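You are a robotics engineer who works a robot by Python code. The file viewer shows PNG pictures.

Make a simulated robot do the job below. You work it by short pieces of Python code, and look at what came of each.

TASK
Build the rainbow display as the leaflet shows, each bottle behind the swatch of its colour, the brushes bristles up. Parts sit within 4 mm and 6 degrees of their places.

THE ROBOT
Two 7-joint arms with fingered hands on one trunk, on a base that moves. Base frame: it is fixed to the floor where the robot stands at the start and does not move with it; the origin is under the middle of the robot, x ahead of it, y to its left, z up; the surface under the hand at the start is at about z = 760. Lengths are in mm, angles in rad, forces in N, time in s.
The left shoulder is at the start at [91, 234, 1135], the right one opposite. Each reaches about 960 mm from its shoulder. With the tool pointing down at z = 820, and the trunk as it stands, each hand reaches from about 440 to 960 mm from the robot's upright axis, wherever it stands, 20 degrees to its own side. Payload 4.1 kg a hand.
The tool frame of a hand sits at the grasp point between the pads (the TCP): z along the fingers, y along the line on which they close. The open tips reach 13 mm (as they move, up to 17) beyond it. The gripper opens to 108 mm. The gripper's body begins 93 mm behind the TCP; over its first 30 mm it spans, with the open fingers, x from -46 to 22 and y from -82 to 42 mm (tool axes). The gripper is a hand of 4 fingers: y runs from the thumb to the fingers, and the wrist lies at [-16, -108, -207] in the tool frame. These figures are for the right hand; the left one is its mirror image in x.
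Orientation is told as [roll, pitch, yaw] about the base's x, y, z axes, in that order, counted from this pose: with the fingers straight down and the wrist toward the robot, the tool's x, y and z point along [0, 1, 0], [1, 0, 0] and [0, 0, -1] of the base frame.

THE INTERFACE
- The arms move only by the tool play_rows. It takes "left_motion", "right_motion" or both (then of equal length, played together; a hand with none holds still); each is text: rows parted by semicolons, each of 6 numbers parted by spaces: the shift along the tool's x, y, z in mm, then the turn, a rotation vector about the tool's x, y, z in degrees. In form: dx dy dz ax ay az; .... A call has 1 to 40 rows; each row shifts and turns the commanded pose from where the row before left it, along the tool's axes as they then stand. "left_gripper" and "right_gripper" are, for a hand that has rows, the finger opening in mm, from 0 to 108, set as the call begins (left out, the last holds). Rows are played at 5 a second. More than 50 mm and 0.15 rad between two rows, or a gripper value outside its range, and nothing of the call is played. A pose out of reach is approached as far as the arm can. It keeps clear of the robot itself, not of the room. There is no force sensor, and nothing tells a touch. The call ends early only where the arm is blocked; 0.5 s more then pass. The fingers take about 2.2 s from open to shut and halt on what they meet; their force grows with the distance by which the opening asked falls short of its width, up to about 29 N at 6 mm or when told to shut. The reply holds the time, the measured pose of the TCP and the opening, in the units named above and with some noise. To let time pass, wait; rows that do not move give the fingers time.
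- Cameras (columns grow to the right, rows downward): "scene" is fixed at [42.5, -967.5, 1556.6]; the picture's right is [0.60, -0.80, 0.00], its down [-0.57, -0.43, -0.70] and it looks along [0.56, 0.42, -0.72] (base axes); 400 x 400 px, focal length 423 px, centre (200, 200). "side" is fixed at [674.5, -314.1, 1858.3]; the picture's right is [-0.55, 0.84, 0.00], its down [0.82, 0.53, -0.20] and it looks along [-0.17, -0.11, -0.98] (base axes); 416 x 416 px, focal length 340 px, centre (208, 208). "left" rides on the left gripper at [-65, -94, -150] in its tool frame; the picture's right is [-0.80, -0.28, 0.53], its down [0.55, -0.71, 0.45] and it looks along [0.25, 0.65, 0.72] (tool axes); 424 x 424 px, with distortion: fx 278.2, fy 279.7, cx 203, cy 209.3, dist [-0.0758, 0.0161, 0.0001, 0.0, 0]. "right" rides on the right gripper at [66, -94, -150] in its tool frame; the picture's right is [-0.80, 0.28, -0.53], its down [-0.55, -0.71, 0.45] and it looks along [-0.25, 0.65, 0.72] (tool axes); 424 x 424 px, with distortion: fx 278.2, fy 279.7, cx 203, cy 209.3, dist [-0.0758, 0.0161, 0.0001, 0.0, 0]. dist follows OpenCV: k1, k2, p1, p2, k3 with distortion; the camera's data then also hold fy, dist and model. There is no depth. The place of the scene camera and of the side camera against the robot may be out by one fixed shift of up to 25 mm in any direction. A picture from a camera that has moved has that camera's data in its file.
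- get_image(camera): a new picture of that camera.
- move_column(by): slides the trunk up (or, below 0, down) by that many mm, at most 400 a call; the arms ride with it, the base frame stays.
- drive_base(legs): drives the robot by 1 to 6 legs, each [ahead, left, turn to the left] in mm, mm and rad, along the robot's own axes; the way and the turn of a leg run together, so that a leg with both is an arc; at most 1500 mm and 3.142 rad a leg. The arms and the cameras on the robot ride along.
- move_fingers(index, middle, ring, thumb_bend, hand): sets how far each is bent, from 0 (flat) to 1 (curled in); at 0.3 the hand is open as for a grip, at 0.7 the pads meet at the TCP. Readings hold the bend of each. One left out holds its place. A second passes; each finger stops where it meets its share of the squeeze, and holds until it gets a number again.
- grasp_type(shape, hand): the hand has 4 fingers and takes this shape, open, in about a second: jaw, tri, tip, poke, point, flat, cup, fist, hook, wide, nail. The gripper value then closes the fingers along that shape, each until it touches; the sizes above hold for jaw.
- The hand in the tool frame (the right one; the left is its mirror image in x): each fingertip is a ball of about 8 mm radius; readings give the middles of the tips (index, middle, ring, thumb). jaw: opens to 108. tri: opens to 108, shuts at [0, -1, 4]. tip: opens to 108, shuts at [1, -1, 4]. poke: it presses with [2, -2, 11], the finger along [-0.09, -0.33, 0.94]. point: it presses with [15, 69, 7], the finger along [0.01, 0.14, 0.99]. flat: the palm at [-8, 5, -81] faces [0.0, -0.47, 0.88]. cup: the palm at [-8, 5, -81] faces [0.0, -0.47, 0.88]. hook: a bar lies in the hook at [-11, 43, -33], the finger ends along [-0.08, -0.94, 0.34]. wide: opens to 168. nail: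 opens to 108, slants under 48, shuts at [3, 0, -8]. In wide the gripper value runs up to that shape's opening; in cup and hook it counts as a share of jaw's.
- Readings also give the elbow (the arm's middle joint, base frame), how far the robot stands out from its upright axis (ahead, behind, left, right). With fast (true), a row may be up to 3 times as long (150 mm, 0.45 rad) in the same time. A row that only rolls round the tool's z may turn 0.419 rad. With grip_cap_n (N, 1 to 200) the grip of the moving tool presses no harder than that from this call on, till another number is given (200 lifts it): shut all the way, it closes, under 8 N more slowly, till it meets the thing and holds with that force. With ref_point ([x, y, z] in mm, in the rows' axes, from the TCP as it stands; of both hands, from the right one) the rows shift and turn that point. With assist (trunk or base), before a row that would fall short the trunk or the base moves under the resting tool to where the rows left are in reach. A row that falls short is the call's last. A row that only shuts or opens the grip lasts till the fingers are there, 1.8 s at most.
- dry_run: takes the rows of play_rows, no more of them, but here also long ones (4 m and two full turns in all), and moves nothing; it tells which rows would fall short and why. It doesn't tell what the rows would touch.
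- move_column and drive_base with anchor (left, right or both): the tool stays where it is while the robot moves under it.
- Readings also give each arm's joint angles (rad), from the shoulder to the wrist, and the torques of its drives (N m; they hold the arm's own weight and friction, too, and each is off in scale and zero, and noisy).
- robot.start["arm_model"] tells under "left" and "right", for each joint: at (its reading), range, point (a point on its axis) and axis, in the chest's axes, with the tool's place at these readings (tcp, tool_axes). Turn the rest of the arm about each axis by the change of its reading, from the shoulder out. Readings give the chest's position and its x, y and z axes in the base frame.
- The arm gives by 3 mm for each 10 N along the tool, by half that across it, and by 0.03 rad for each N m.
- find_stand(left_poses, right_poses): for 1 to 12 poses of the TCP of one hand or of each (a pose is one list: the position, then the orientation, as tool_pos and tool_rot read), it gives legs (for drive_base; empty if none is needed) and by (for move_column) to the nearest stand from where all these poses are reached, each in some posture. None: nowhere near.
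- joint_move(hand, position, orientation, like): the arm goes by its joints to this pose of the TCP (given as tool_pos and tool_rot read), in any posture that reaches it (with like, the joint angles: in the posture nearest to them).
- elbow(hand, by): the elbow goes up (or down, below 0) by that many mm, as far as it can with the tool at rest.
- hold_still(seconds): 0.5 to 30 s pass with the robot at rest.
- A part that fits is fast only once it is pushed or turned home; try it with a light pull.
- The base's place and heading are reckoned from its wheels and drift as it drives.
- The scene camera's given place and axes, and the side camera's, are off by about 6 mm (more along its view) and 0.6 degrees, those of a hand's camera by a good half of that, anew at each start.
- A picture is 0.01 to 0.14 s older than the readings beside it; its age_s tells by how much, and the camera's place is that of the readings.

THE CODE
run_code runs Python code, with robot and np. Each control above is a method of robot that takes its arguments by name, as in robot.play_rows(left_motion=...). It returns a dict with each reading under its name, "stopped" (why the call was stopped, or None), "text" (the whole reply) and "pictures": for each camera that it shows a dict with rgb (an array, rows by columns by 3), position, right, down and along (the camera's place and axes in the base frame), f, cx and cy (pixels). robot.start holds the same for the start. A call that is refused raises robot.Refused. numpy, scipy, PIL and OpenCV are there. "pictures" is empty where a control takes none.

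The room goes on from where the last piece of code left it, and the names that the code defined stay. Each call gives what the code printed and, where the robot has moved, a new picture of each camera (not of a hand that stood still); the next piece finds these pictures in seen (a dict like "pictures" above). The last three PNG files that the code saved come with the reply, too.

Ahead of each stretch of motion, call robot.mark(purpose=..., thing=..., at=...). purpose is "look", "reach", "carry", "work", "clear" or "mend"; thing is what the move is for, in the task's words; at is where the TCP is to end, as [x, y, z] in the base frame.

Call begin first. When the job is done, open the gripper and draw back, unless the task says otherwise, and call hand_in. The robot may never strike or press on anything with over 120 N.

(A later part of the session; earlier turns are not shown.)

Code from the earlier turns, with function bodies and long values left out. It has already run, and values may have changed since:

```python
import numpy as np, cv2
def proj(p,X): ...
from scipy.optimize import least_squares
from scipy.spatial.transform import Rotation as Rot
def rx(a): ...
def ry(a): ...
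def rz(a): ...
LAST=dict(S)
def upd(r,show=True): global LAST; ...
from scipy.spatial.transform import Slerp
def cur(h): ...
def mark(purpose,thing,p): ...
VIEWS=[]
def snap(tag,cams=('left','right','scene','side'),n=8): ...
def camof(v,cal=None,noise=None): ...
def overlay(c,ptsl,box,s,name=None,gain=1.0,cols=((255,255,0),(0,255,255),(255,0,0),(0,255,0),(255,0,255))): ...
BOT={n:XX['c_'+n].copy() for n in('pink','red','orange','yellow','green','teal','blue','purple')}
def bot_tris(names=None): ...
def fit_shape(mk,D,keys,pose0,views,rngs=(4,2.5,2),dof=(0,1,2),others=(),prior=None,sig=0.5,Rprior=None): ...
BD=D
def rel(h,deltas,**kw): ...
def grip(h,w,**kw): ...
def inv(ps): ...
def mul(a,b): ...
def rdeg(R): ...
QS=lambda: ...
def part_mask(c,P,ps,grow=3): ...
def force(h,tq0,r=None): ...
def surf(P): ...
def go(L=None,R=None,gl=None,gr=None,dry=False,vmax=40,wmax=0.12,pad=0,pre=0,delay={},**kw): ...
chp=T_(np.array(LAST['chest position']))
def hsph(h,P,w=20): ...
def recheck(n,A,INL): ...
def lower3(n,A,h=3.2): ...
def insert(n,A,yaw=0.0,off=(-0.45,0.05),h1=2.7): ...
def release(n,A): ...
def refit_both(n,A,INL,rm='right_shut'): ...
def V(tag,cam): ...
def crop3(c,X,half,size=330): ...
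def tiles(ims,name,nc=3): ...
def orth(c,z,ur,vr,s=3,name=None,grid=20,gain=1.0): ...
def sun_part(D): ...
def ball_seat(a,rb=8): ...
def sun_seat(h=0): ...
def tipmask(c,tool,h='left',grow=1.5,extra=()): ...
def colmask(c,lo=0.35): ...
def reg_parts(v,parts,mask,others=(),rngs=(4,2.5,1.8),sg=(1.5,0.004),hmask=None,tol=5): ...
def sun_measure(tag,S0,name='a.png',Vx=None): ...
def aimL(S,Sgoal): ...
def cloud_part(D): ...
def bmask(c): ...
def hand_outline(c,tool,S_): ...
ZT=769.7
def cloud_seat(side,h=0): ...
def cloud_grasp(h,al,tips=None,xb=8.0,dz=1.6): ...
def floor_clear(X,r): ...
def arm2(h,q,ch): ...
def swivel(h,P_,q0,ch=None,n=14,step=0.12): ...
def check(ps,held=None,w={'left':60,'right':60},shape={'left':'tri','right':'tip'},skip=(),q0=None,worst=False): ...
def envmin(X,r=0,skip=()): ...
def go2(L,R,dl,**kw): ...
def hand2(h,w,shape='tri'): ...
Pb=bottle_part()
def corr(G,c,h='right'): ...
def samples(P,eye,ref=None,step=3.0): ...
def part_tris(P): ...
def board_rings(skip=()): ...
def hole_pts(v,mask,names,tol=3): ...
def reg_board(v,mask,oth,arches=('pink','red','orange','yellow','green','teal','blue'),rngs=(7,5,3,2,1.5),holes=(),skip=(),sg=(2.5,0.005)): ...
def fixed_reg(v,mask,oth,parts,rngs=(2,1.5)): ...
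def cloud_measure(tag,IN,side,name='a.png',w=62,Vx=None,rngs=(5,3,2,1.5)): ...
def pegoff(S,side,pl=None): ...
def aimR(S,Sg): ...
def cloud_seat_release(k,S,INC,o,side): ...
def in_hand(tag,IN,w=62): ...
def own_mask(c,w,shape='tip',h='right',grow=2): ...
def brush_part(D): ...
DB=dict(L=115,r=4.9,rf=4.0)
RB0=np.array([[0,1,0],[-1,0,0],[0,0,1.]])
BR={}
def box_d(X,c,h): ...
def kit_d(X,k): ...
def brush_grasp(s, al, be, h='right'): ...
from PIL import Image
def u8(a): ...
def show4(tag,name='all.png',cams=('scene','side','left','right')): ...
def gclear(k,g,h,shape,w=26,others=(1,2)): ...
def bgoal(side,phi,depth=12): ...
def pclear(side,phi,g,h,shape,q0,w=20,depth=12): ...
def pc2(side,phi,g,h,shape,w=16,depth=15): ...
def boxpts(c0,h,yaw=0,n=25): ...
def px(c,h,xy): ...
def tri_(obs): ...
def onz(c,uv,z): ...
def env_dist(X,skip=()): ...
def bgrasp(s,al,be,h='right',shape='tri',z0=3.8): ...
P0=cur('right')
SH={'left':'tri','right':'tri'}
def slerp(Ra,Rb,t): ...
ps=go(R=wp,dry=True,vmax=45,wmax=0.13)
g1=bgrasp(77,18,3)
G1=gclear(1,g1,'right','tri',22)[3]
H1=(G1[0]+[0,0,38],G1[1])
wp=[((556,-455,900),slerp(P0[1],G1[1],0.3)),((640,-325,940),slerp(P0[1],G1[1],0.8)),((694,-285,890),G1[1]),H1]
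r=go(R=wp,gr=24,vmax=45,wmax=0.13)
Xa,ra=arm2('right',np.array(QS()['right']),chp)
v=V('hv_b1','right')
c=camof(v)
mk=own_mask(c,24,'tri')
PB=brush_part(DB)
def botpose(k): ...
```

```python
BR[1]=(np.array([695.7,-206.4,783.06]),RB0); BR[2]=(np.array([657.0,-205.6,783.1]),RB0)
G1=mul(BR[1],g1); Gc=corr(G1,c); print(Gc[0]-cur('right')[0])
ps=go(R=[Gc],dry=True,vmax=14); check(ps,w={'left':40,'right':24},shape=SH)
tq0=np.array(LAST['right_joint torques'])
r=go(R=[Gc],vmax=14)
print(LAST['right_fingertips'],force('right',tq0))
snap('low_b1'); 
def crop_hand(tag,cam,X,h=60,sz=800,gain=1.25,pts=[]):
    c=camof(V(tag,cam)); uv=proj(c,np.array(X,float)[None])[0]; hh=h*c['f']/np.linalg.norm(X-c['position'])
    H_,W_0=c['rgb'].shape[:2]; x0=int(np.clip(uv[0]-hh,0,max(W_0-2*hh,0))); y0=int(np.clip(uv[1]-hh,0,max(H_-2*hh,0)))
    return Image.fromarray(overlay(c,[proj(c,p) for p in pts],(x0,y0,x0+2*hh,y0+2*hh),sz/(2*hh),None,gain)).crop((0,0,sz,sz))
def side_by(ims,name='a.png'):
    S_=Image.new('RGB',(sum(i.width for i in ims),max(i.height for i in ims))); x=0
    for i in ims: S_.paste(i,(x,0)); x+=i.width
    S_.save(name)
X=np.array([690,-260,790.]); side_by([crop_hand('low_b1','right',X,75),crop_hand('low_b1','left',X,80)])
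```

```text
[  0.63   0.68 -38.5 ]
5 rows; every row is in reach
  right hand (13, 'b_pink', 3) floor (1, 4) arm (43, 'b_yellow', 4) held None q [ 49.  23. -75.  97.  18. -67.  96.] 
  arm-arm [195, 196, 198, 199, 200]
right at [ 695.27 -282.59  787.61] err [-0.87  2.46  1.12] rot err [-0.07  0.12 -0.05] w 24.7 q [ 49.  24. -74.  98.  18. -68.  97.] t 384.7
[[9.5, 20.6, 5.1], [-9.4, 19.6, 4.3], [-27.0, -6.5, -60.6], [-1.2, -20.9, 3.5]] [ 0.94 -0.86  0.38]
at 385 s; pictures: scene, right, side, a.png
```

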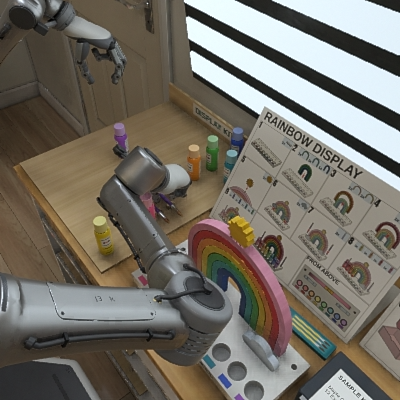

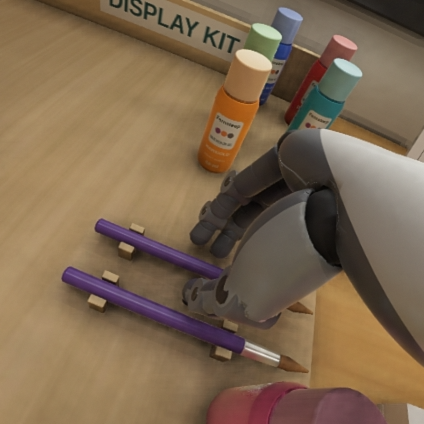

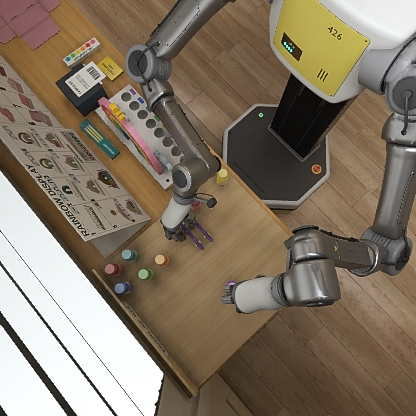

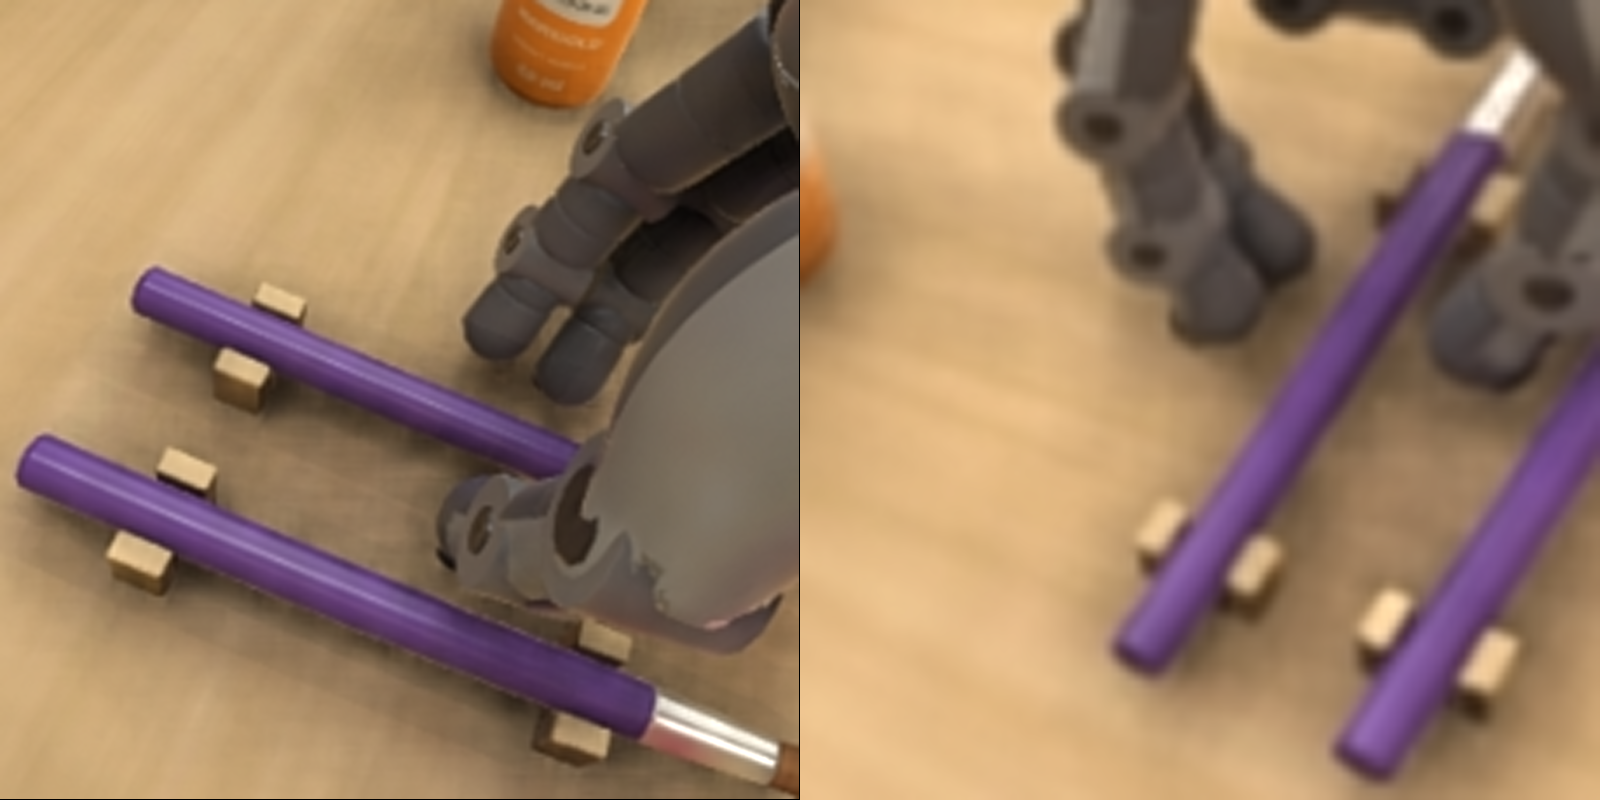

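```python
def kitreg(tag,cam,w,brs=(1,2),bots=('orange','green','teal','pink','purple'),extra=None):
    v=V(tag,cam); v['noise']=np.zeros(6); c=camof(v); mk=own_mask(c,w if cam=='right' else LAST['left_width'],'tri',cam)
    if cam=='left':
        So,ro=hand2('right',w,'tri'); p,R=cur('right'); X=So@R.T+p; m=mk.astype(np.uint8); d=(X-c['position'])@c['along']
        for a,rr,z in zip(proj(c,X),ro,d):
            if z>rr+15 and np.abs(a).max()<1500: cv2.circle(m,(int(a[0]),int(a[1])),int((rr+2)*c['f']/z+1),1,-1)
        mk=m>0
    if extra is not None: mk=mk|extra(c)
    reg_parts(v,[(PB,BR[k]) for k in brs]+[(Pb,(BOT[k]-[0,0,BD['H']],np.eye(3))) for k in bots],mk,bot_tris(),rngs=(5,3,2,1.5),sg=(2,0.004))
    return camof(v),mk
VW={}
for tag in('hv_b1','low_b1'):
    VW[tag]=kitreg(tag,'right',24)
VW['l']=kitreg('low_b1','left',24)
for k in(1,2):
    S,D_,vis=fit_shape(brush_part,DB,['L','r'] if k==2 else [],BR[k],list(VW.values()),rngs=(3,2,1.5),dof=(0,1,2,3,5),others=[])
    print(k,S[0],rdeg(S[1]@RB0.T),D_)
    I=mul(inv(VW['low_b1'][0]['tool']),S); 
    if k==1: print('rod in tool at x=9,0,-10',[I[0]+I[1][:,0]*(x-I[0][0])/I[1][0,0] for x in(9,0,-10)])
print(VW['low_b1'][0]['tool'][0],cur('right')[0])
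```

```text
reg right 493 0 [-0.43  0.6   0.54] [-0.07  0.68 -0.09] res 0.23
  reg right 509 0 [ 0.87 -0.59 -0.27] [0.09 0.31 0.1 ] res 0.2
  reg left 681 0 [-0.11  1.02  0.42] [-0.01  0.16  0.1 ] res 0.19
  fit n [55, 57, 96] med 0.16 sd [0.23 0.17 0.5  0.76 0.34]
1 [ 695.55 -205.71  781.67] [ 0.55 -0.    0.2 ] {'L': 115, 'r': 4.9, 'rf': 4.0}
rod in tool at x=9,0,-10 [array([9.  , 0.02, 9.56]), array([0.  , 0.05, 6.72]), array([-10.  ,   0.09,   3.57])]
  fit n [113, 113, 54] med 0.25 sd [0.13 0.17 0.5  0.83 0.22 0.41 0.04]
2 [ 657.67 -205.84  781.52] [2.03 0.   0.36] {'L': 115.8573842370892, 'r': 4.887380520852984, 'rf': 4.0}
[ 696.15 -283.18  787.33] [ 695.27 -282.59  787.61]
at 385 s; pictures: none, as the robot has not moved
```

```python
r=rel('right',[(-0.3,0,-1.3)],right_gripper=0,grip_cap_n=9)
if LAST['right_width']>12: grip('right',0,grip_cap_n=9)
print(force('right',tq0))
snap('grip_b1'); X=np.array([690,-260,790.]); side_by([crop_hand('grip_b1','right',X,75),crop_hand('grip_b1','left',X,80)])
```

```text
right at [ 695.45 -284.36  786.89] w 8.9 tips [[10.0, 9.8, 5.2], [-8.7, 10.9, 3.6], [-27.0, -6.5, -60.6], [-0.5, -14.3, 3.3]] tq [22.47, 1.45, 9.6, 3.77, -1.62, 0.48, -0.16] t 385.5
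[ 1.2  -1.52  1.57]
at 386 s; pictures: scene, right, side, a.png
```

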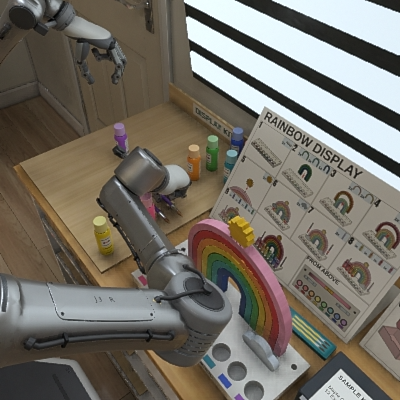

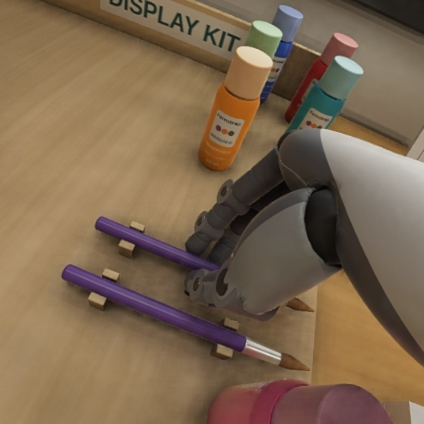

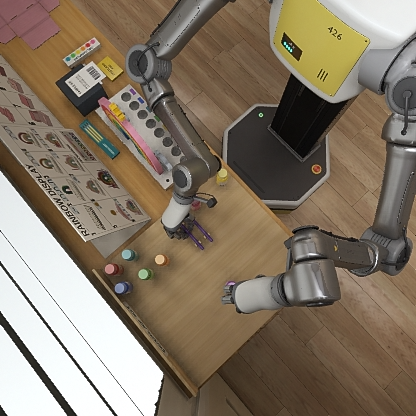

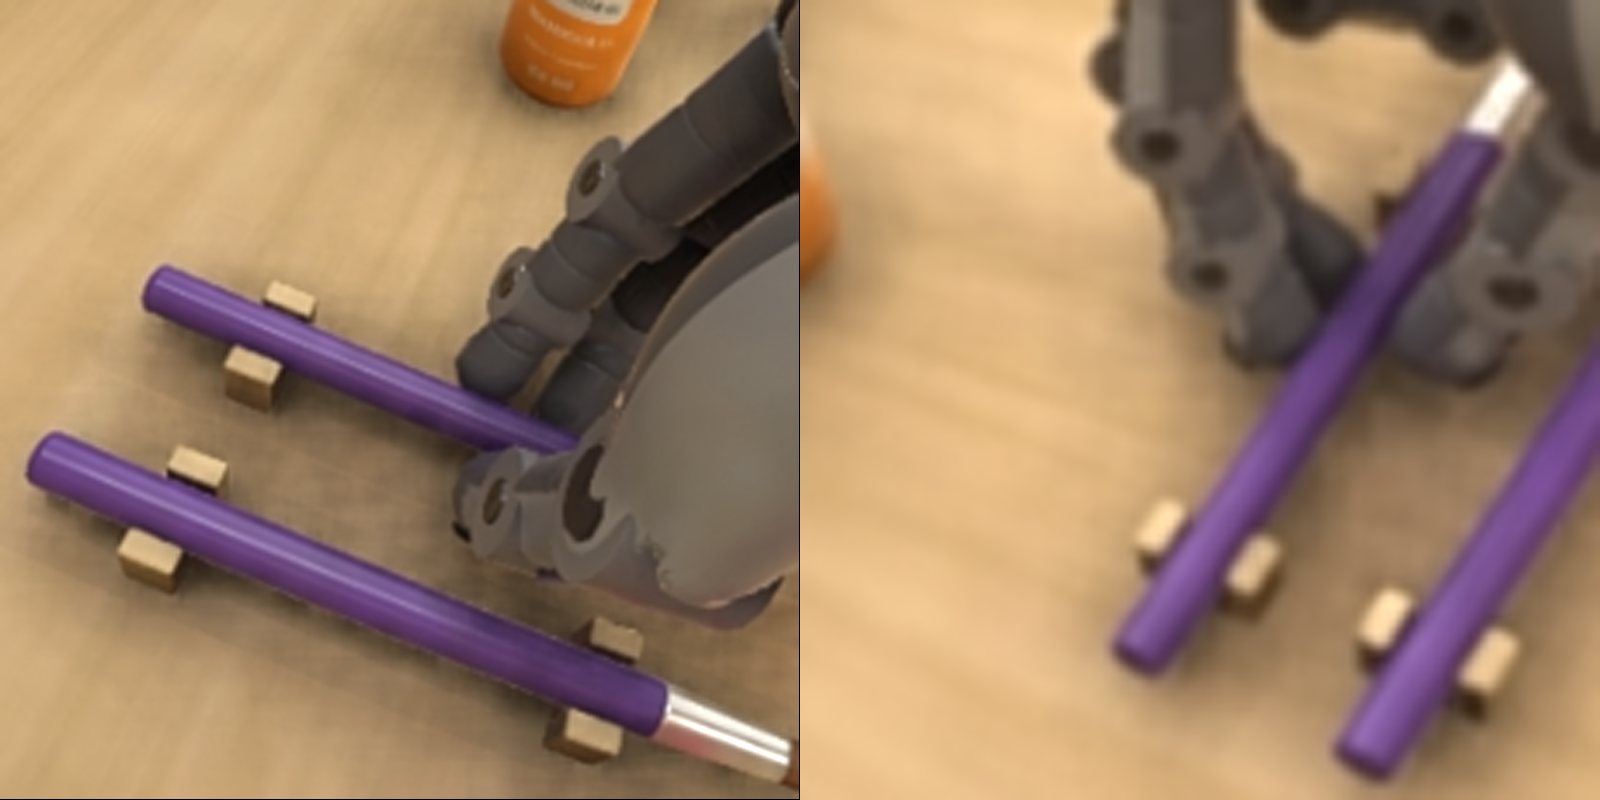

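```python
mark('carry','brush',mul(bgoal('R',22,15),g1)[0])
r=rel('right',[(0,0,5),(0,0,9),(0,0,8)])
snap('lift_b1'); X=np.array([690,-260,805.]); side_by([crop_hand('lift_b1','right',X,75),crop_hand('lift_b1','left',X,80)])
```

```text
right at [ 695.97 -284.22  807.1 ] w 4.5 tips [[8.4, 4.6, 2.5], [-9.9, 4.2, 2.1], [-27.3, -8.5, -65.4], [1.1, -6.7, 0.8]] tq [23.08, 2.06, 10.41, 4.11, -1.95, 0.37, -0.11] t 386.6
at 387 s; pictures: scene, right, side, a.png
```

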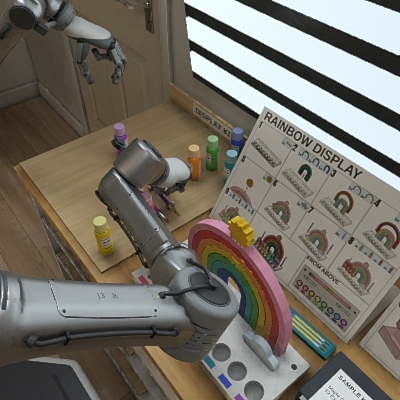

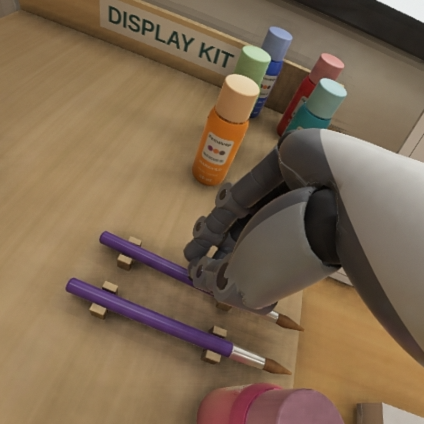

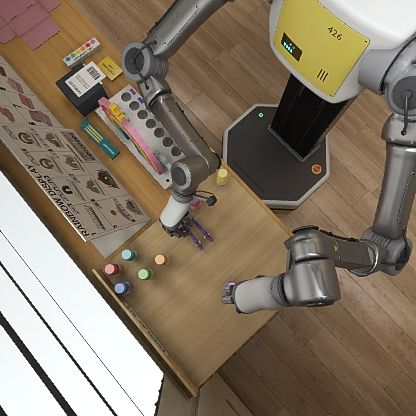

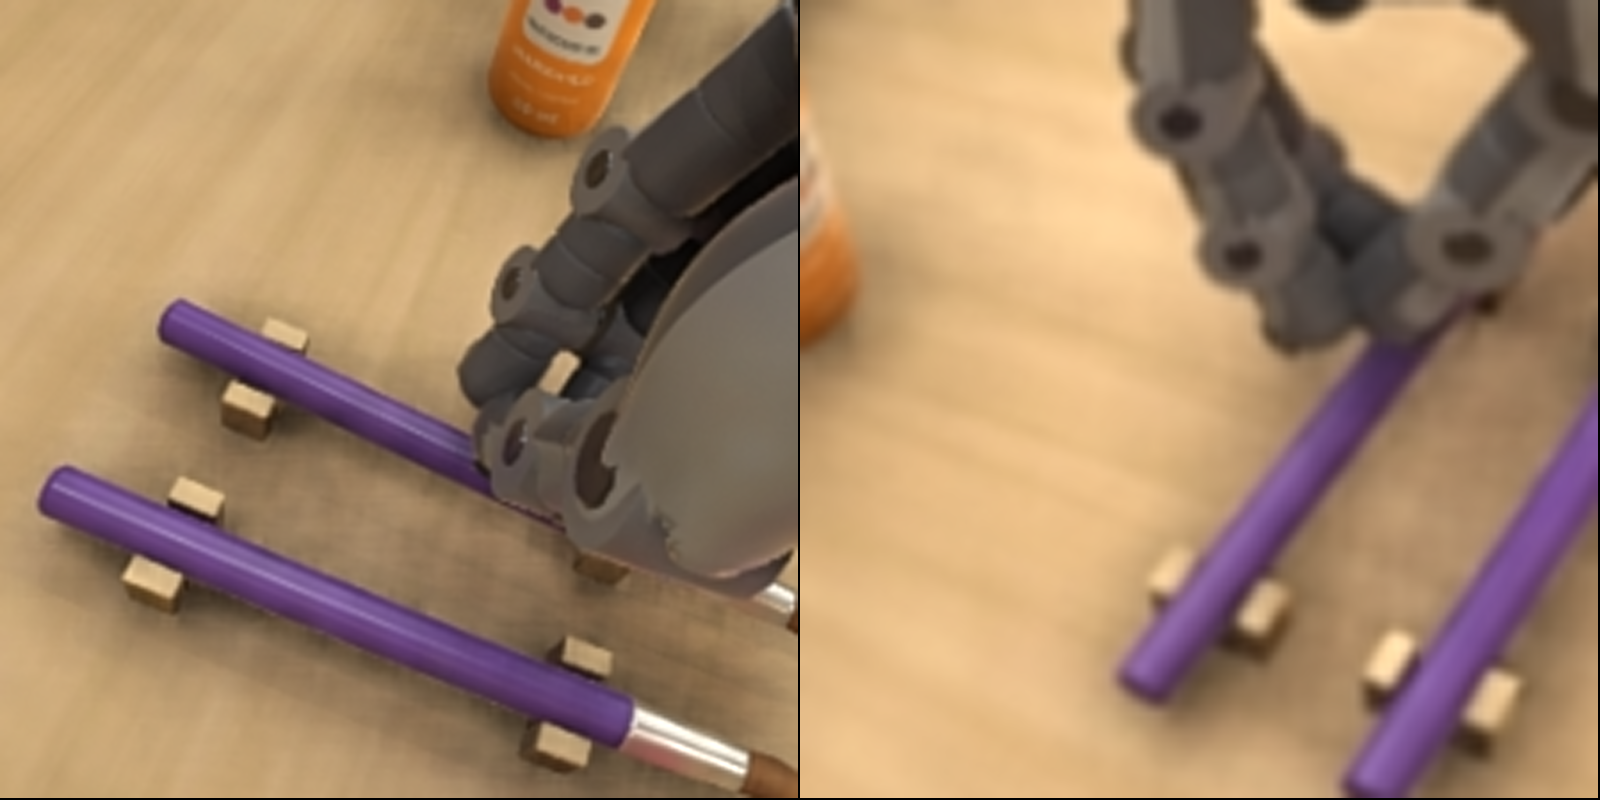

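```python
VW={}
def no1(c): return part_mask(c,dict(cyl=[((-5,0,0),(165,0,0),14)]),BR[1],2)
VW['r']=kitreg('lift_b1','right',5,brs=(2,),extra=no1); VW['l']=kitreg('lift_b1','left',5,brs=(2,),extra=no1)
def remask(k):
    c,m=VW[k]; 
    if k=='r': return c,own_mask(c,5,'tri')
    So,ro=hand2('right',5,'tri'); p,R=cur('right'); X=So@R.T+p; m=np.zeros(m.shape,np.uint8); d=(X-c['position'])@c['along']
    for a,rr,z in zip(proj(c,X),ro,d):
        if z>rr+15 and np.abs(a).max()<1500: cv2.circle(m,(int(a[0]),int(a[1])),int((rr+2)*c['f']/z+1),1,-1)
    return c,m>0
vw=[remask('r'),remask('l')]
S,D_,vis=fit_shape(brush_part,DB,[],(BR[1][0]+[1,0,2],rz(-4)@RB0),vw,rngs=(7,5,3,2,1.5),dof=(0,1,2,3,5),others=[])
print(S[0],rdeg(S[1]@RB0.T),[S[0]+S[1][:,0]*s for s in(25,105,160)])
ax=np.array([S[0]+S[1][:,0]*s for s in np.arange(0,161,10)])
side_by([crop_hand('lift_b1','right',np.array([690,-285,785.]),100,pts=[ax]),crop_hand('lift_b1','left',X,80,pts=[ax]),],'a.png')
side_by([crop_hand('lift_b1','scene',np.array([690,-285,785.]),100,pts=[ax]),crop_hand('lift_b1','side',X,100,pts=[ax]),],'b.png')
```

```text
reg right 451 0 [-0.05  0.45 -0.27] [ 0.09  0.15 -0.03] res 0.16
  reg left 585 0 [-0.31  1.12  0.33] [0.03 0.11 0.05] res 0.17
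  fit n [52, 57] med 0.11 sd [0.27 0.18 0.6  1.39 0.54]
[ 698.09 -207.2   780.09] [-4.82 -0.17 -4.83] [array([ 695.99, -232.02,  782.18]), array([ 689.25, -311.46,  788.89]), array([ 684.62, -366.07,  793.5 ])]
at 387 s; pictures: a.png, b.png
```

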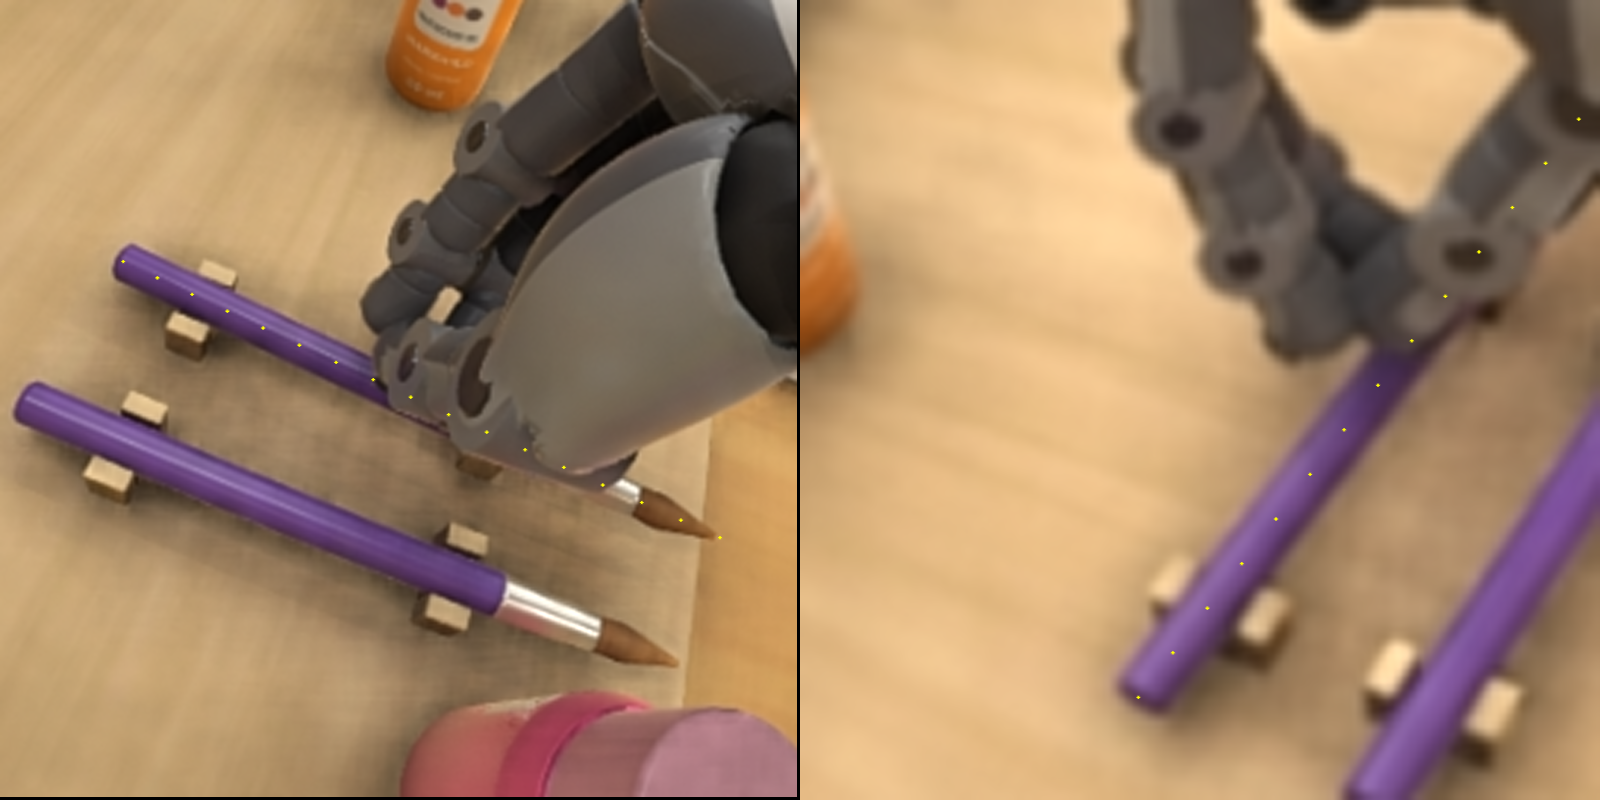

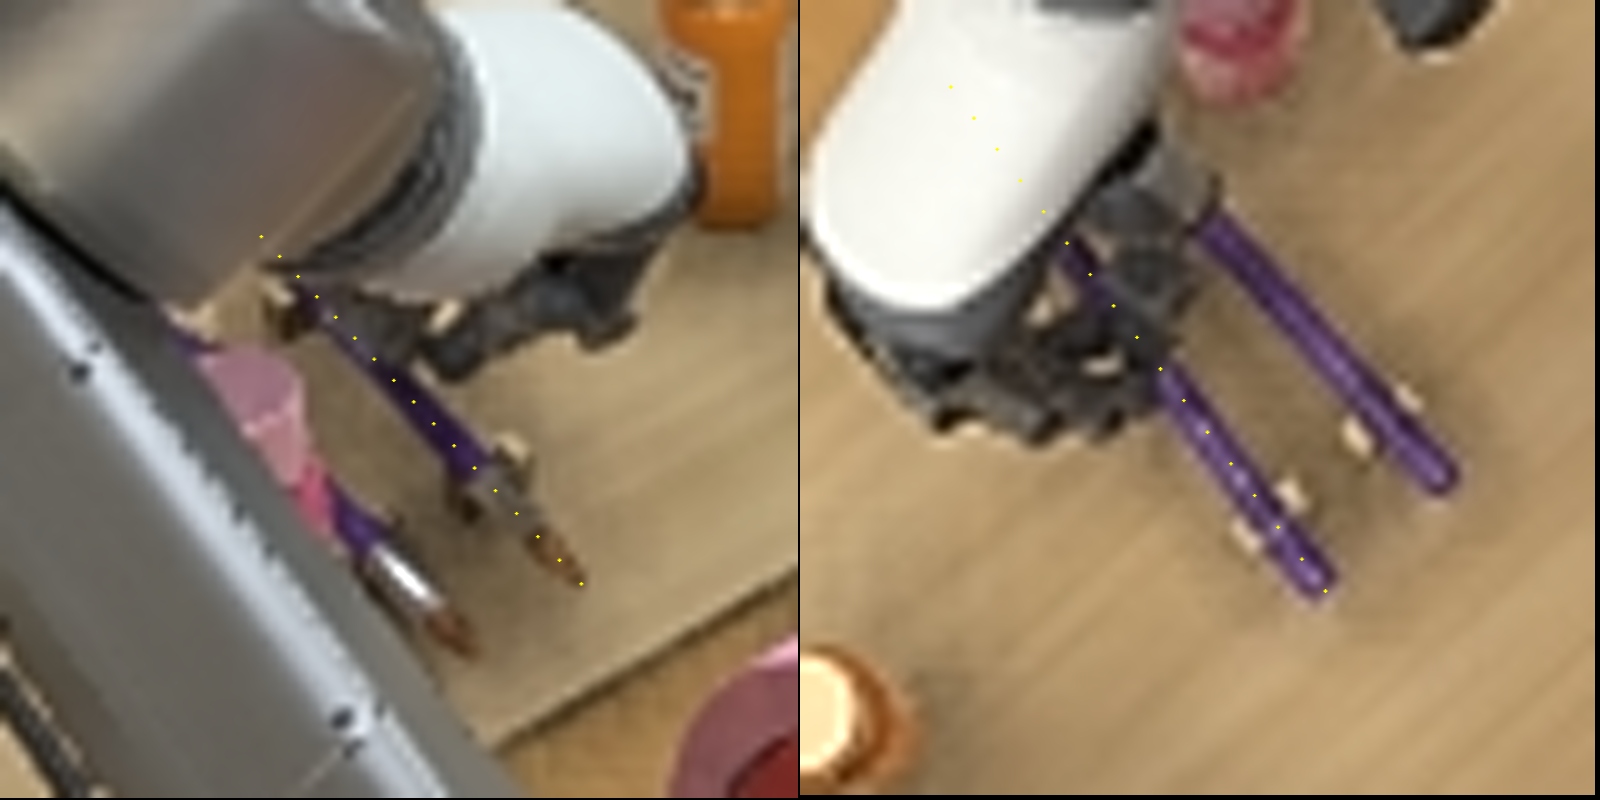

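```python
S1=S
def ballpts(c,X,r=8):
    d=X-c['position']; d/=np.linalg.norm(d); a=np.cross(d,[0,0,1.]); a/=np.linalg.norm(a); b=np.cross(d,a); t=np.linspace(0,6.28,24)
    return X+r*(np.cos(t)[:,None]*a+np.sin(t)[:,None]*b)
ims=[]
for tag in('low_b1','grip_b1'):
    if tag=='grip_b1': kitreg(tag,'right',9); kitreg(tag,'left',9)
    cr=camof(V(tag,'right')); T=cr['tool']; tips=V(tag,'right')['tips'][[0,1,3]]@T[1].T+T[0]; print(tag,tips)
    row=[]
    for cam in('right','left'):
        c=camof(V(tag,cam)); row.append(crop_hand(tag,cam,T[0],42,pts=[np.vstack([ballpts(c,x) for x in tips])],gain=1.7))
    side_by(row,'a.png' if tag=='low_b1' else 'b.png')
```

```text
low_b1 [[ 716.59 -272.55  784.19]
 [ 715.3  -290.78  779.18]
 [ 675.06 -283.26  784.89]]
  reg right 505 0 [-0.17  0.95 -0.94] [0.01 0.49 0.15] res 0.19
  reg left 649 0 [-0.3   0.94  0.63] [0.03 0.13 0.08] res 0.18
grip_b1 [[ 704.94 -272.3   783.48]
 [ 705.77 -290.59  779.18]
 [ 680.8  -282.87  783.57]]
at 387 s; pictures: a.png, b.png
```

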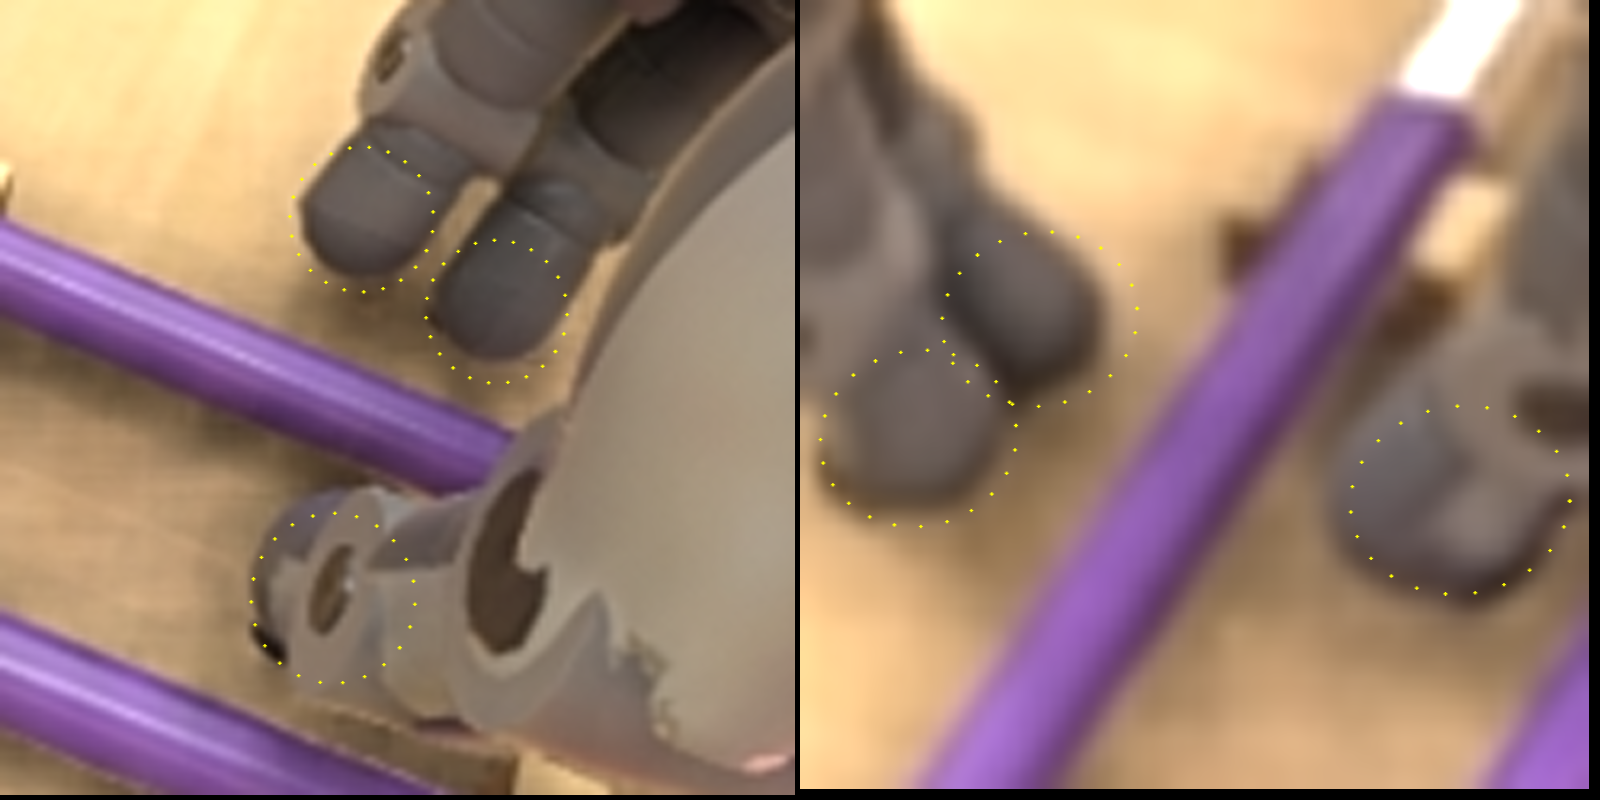

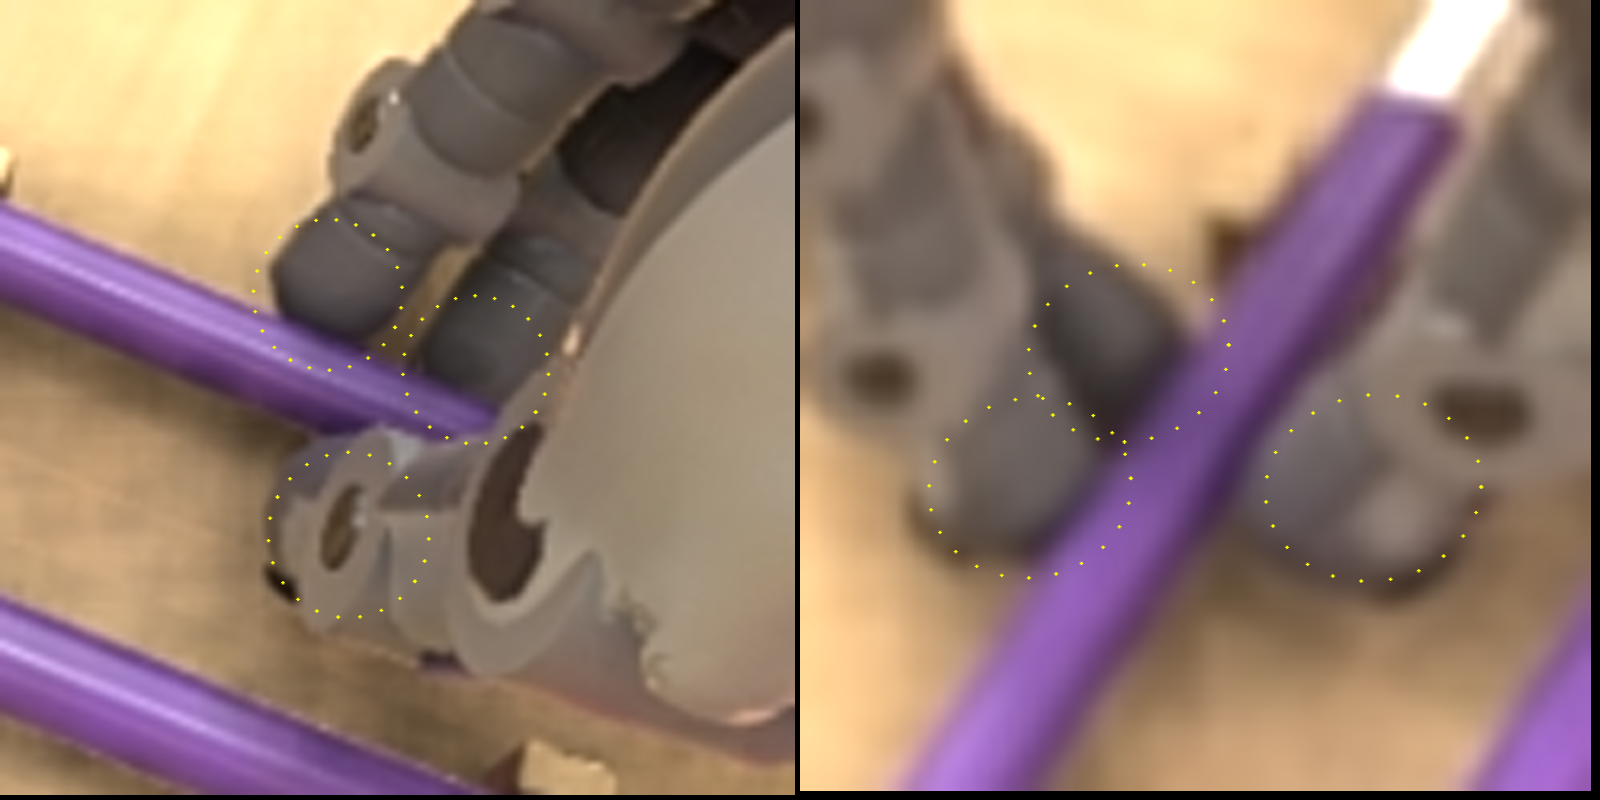

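```python
def crop_px(tag,cam,X,h,xy,sz=800):
    c=camof(V(tag,cam)); uv=proj(c,np.array(X,float)[None])[0]; hh=h*c['f']/np.linalg.norm(X-c['position'])
    H_,W_0=c['rgb'].shape[:2]; x0=int(np.clip(uv[0]-hh,0,max(W_0-2*hh,0))); y0=int(np.clip(uv[1]-hh,0,max(H_-2*hh,0)))
    return c,np.array([x0,y0])+(np.array(xy)+.5)/(sz/(2*hh))
def tri2(obs,x0):
    so=least_squares(lambda x:np.concatenate([proj(c,x[None])[0]-uv for c,uv in obs]),x0); return so.x,np.round(so.fun,1)
T=camof(V('grip_b1','right'))['tool']
for nm,a,b in[('index DIP',(363,120),(83,378)),('thumb DIP',(343,525),(683,412))]:
    X,rs=tri2([crop_px('grip_b1','right',T[0],42,a),crop_px('grip_b1','left',T[0],42,b)],T[0]); print(nm,T[1].T@(X-T[0]),rs)
print(V('grip_b1','right')['tips'])
# earlier close side views of the right fingers
print([(v['tag']) for v in VIEWS if v['cam']=='left'][-60:])
```

```text
index DIP [ 19.29  18.92 -11.1 ] [-0.1  0.1 -0.2 -0.3]
thumb DIP [  9.43 -24.93 -17.23] [-0.2  0.2 -0.4 -0.6]
[[ 10.    9.8   5.2]
 [ -8.7  10.9   3.6]
 [-27.   -6.5 -60.6]
 [ -0.5 -14.3   3.3]]
['al3_red_s', 'al3_red', 'ins_red_s', 'ins_red', 'seat_red', 'seat2_red', 'done_red', 'hv_pink', 'grip_pink', 'ho_pink', 'chk_pink', 'both_pink', 'rb_pink', 'x', 'rb_pink', 'rb_pink', 'pre_pink_s', 'pre_pink', 'low_pink_s', 'low_pink', 'al_pink_s', 'al_pink', 'ins_pink_s', 'ins_pink', 'seat_pink', 'done_pink', 'hv_sun', 'grip_sun', 'pre_sun', 'pre_sun2', 'low_sun', 'ins_sun', 'seat_sun', 'done_sun', 'armchk', 'over_clouds', 'hv_c1', 'grip_c1', 'lift_c1', 'pre_c1', 'low_c1', 'ins_c1', 'seat_c1', 'done_c1', 'hv_c2', 'grip_c2', 'lift_c2', 'pre_c2', 'pre_c2b', 'low_c2', 'ins_c2', 'low2_c2', 'ins2_c2', 'seat_c2', 'done_c2', 'b0', 'hv_b1', 'low_b1', 'grip_b1', 'lift_b1']
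at 387 s; pictures: none, as the robot has not moved
```

```python
for al,s in[(13,79),(12,80),(15,79)]:
    g=bgrasp(s,al,0,z0=1.5); print(al,s,[pc2('R',phi,g,'right','tri',depth=13) for phi in(15,22)],pclear('R',20,g,'right','tri',QS()['right']))
g1=bgrasp(79,13,0,z0=1.5); G1=mul(S1,g1); print(G1)
for w in(20,10):
    tips=np.array([[9.5,8.3+w/2,4.5],[-9.4,7.6+w/2,3.6],[-1,-8.5-w/2,3.3]])@G1[1].T+G1[0]; print(w,tips)
So,ro=hand2('right',20,'tri'); X=So@G1[1].T+G1[0]; print(envmin(X,ro),{k:round((d-ro).min(),1) for k,d in kit_d(X,1).items()},floor_clear(X,ro).min())
```

```text
13 79 [((4, (-10, 18, -5)), (11, (3, -35, -42))), ((5, (-10, 17, 0)), (11, (3, -35, -42)))] ('p_pink', 3) fl 38 arm ('printer', 68) e 0 mg 26 q [  59   81 -114   80 -138  -64  130]
12 80 [((4, (-10, 18, -5)), (11, (3, -35, -42))), ((5, (-10, 16, 4)), (11, (3, -35, -42)))] ('p_pink', 3) fl 36 arm ('printer', 68) e 0 mg 26 q [  58   81 -113   79 -137  -65  129]
15 79 [((4, (-10, 18, -5)), (12, (2, -27, -26))), ((5, (-10, 18, -5)), (12, (2, -27, -26)))] ('p_pink', 3) fl 44 arm ('printer', 72) e 0 mg 25 q [  61   81 -115   80 -138  -63  132]
(array([ 691.62, -286.37,  788.12]), array([[ 0.08,  1.  ,  0.02],
       [ 0.99, -0.08,  0.14],
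       [ 0.14,  0.01, -0.99]]))
20 [[ 710.72 -277.9   785.14]
 [ 708.46 -296.61  783.33]
 [ 673.17 -285.33  784.59]]
10 [[ 705.74 -277.48  785.11]
 [ 703.47 -296.19  783.3 ]
 [ 678.15 -285.75  784.63]]
('b_pink', 13) {'rest2': 12.8, 'brush2': 3.7, 'rest1': 0.2} 5.154877332739943
at 387 s; pictures: none, as the robot has not moved
```

```python
g1=bgrasp(77,13,0,z0=1.5); G1=mul(S1,g1); c=camof(V('lift_b1','right')); Gc=corr((G1[0]+[0.8,0,0],G1[1]),c)
mark('mend','brush',G1[0])
tq0=np.array(LAST['right_joint torques'])
r=go(R=[(Gc[0]+[0,0,20],Gc[1],6),(Gc[0],Gc[1],9)],gr=20,pre=1)
print(LAST['right_fingertips'],force('right',tq0))
snap('low2_b1')
def bmeasure(tag,S0,w,brs=(2,),rngs=(4,2.5,1.5),show=True,h=60):
    ex=lambda c:part_mask(c,dict(cyl=[((-5,0,0),(165,0,0),10)]),S0,2)
    cr,_=kitreg(tag,'right',w,brs=brs,extra=ex); cl,_=kitreg(tag,'left',w,brs=brs,extra=ex)
    So,ro=hand2('right',w,'tri'); p,R=cr['tool']; X=So@R.T+p; m=np.zeros(cl['rgb'].shape[:2],np.uint8); d=(X-cl['position'])@cl['along']
    for a,rr,z in zip(proj(cl,X),ro,d):
        if z>rr+15 and np.abs(a).max()<1500: cv2.circle(m,(int(a[0]),int(a[1])),int((rr+1)*cl['f']/z+1),1,-1)
    S,_,vis=fit_shape(brush_part,DB,[],S0,[(cr,own_mask(cr,w,'tri')),(cl,m>0)],rngs=rngs,dof=(0,1,2,3,5),others=[])
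    I=mul(inv(cr['tool']),S); print('brush',S[0],'dir',np.round(S[1][:,0],3)); print('rod in tool: end',I[0],'at x=9,0,-10',[I[0]+I[1][:,0]*(x-I[0][0])/I[1][0,0] for x in(9,0,-10)])
    ax=np.array([S[0]+S[1][:,0]*s for s in np.arange(0,161,10)]); Xc=S[0]+S[1][:,0]*60
    if show: side_by([crop_hand(tag,'right',Xc,h+15,pts=[ax],gain=1.5),crop_hand(tag,'left',Xc,h+15,pts=[ax],gain=1.5)])
    return S,I
S,I=bmeasure('low2_b1',S1,20)
```

```text
right at [ 692.06 -285.58  790.72] err [-0.52 -0.79  2.41] rot err [ 0.26 -0.16 -0.22] w 20.0 q [ 52.  20. -78.  97.  15. -81. 100.] t 389.5
[[9.0, 18.0, 4.6], [-9.0, 17.4, 4.2], [-27.3, -7.4, -59.7], [-1.2, -19.1, 3.6]] [-0.46  0.33  0.71]
  reg right 472 0 [ 0.26  0.81 -1.15] [0.08 0.3  0.1 ] res 0.19
  reg left 593 0 [-0.45  1.1   0.49] [0.05 0.11 0.08] res 0.16
  fit n [59, 82] med 0.12 sd [0.34 0.17 0.62 1.11 0.57]
brush [ 698.15 -207.59  780.39] dir [-0.09 -0.99  0.09]
rod in tool: end [75.21 -0.83 20.42] at x=9,0,-10 [array([ 9.  , -1.04,  4.51]), array([ 0.  , -1.07,  2.34]), array([-10.  ,  -1.1 ,  -0.06])]
at 390 s; pictures: scene, right, side, a.png
```

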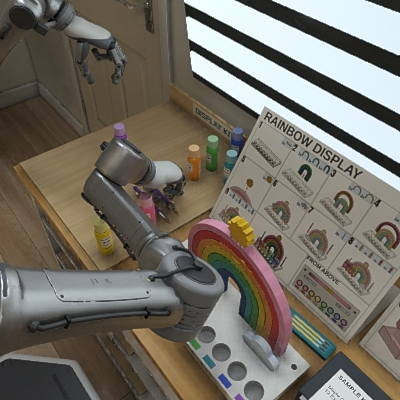

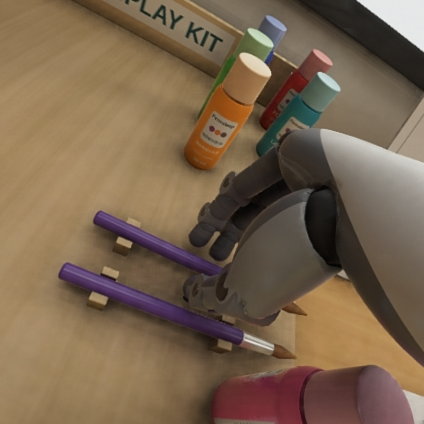

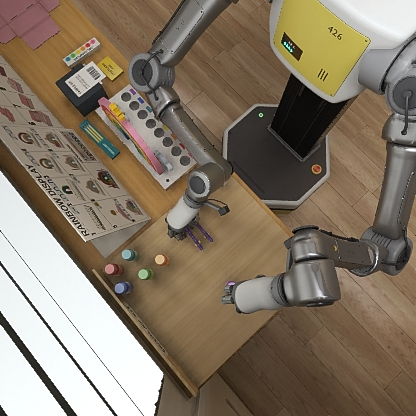

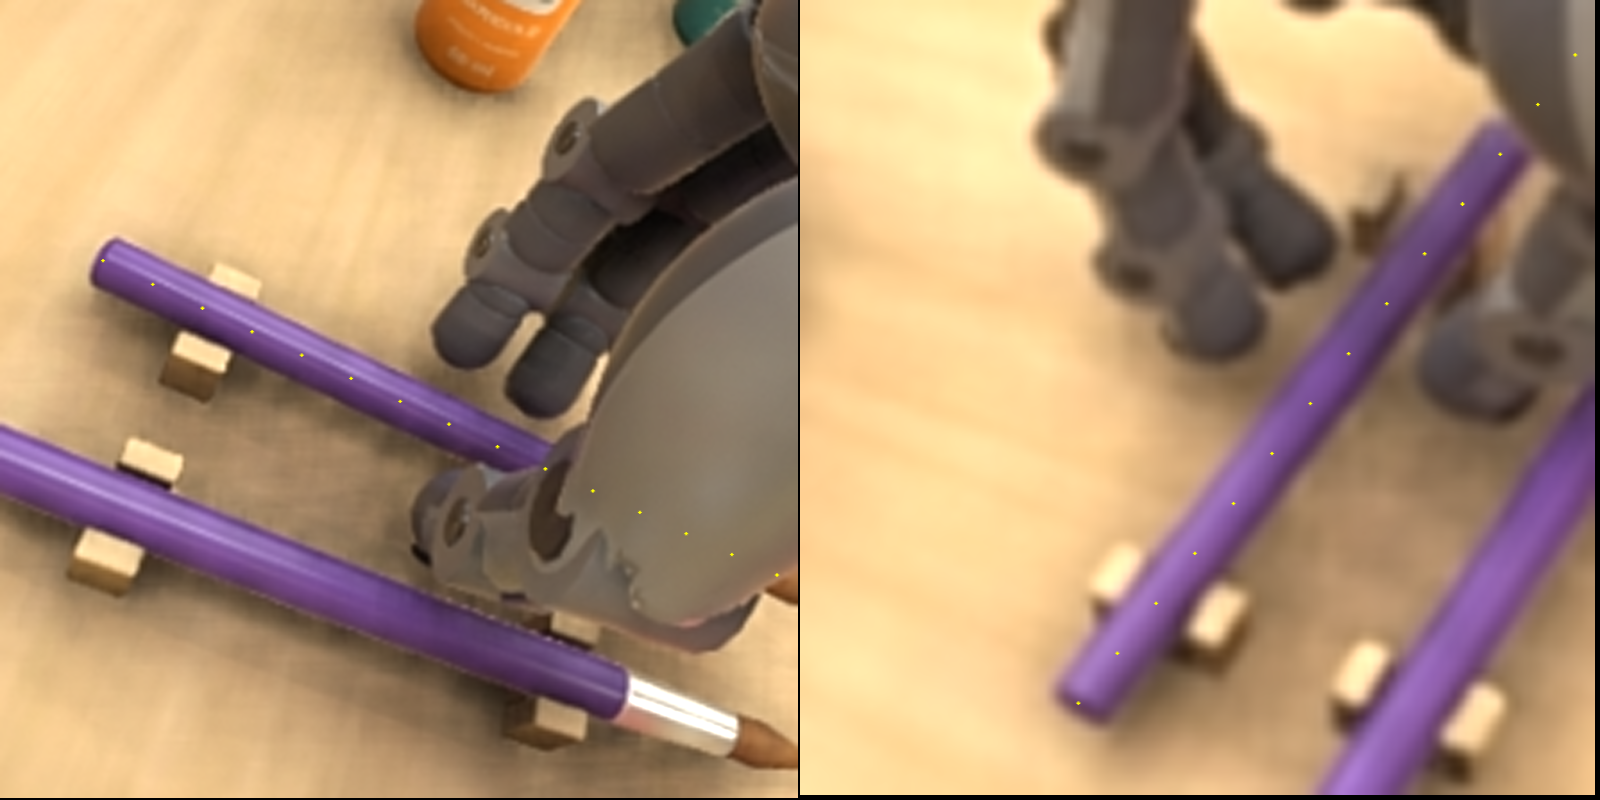

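```python
r=rel('right',[(0,0,-1.4),(0,0,0),(0,0,0),(0,0,0),(0,0,0)],right_gripper=0,grip_cap_n=5)
print(force('right',tq0))
snap('grip2_b1'); S,I=bmeasure('grip2_b1',S,10)
```

```text
right at [ 693.25 -284.5   788.71] w 5.3 tips [[9.4, 9.4, 5.1], [-9.1, 11.7, 3.7], [-27.3, -7.1, -64.3], [0.4, -12.3, 3.2]] tq [22.46, 1.63, 9.58, 3.41, -2.16, 0.17, -0.15] t 391.0
[-0.7  -0.02  1.12]
  reg right 480 0 [-0.48 -0.21 -0.33] [0.01 0.36 0.19] res 0.19
  reg left 593 0 [-0.41  0.85  0.54] [0.09 0.11 0.08] res 0.16
  fit n [48, 62] med 0.14 sd [0.33 0.17 0.6  1.18 0.6 ]
brush [ 696.47 -207.21  780.64] dir [-0.04 -1.    0.07]
rod in tool: end [75.56 -2.91 19.03] at x=9,0,-10 [array([9.  , 0.23, 4.09]), array([0.  , 0.66, 2.07]), array([-10.  ,   1.13,  -0.17])]
at 391 s; pictures: scene, right, side, a.png
```

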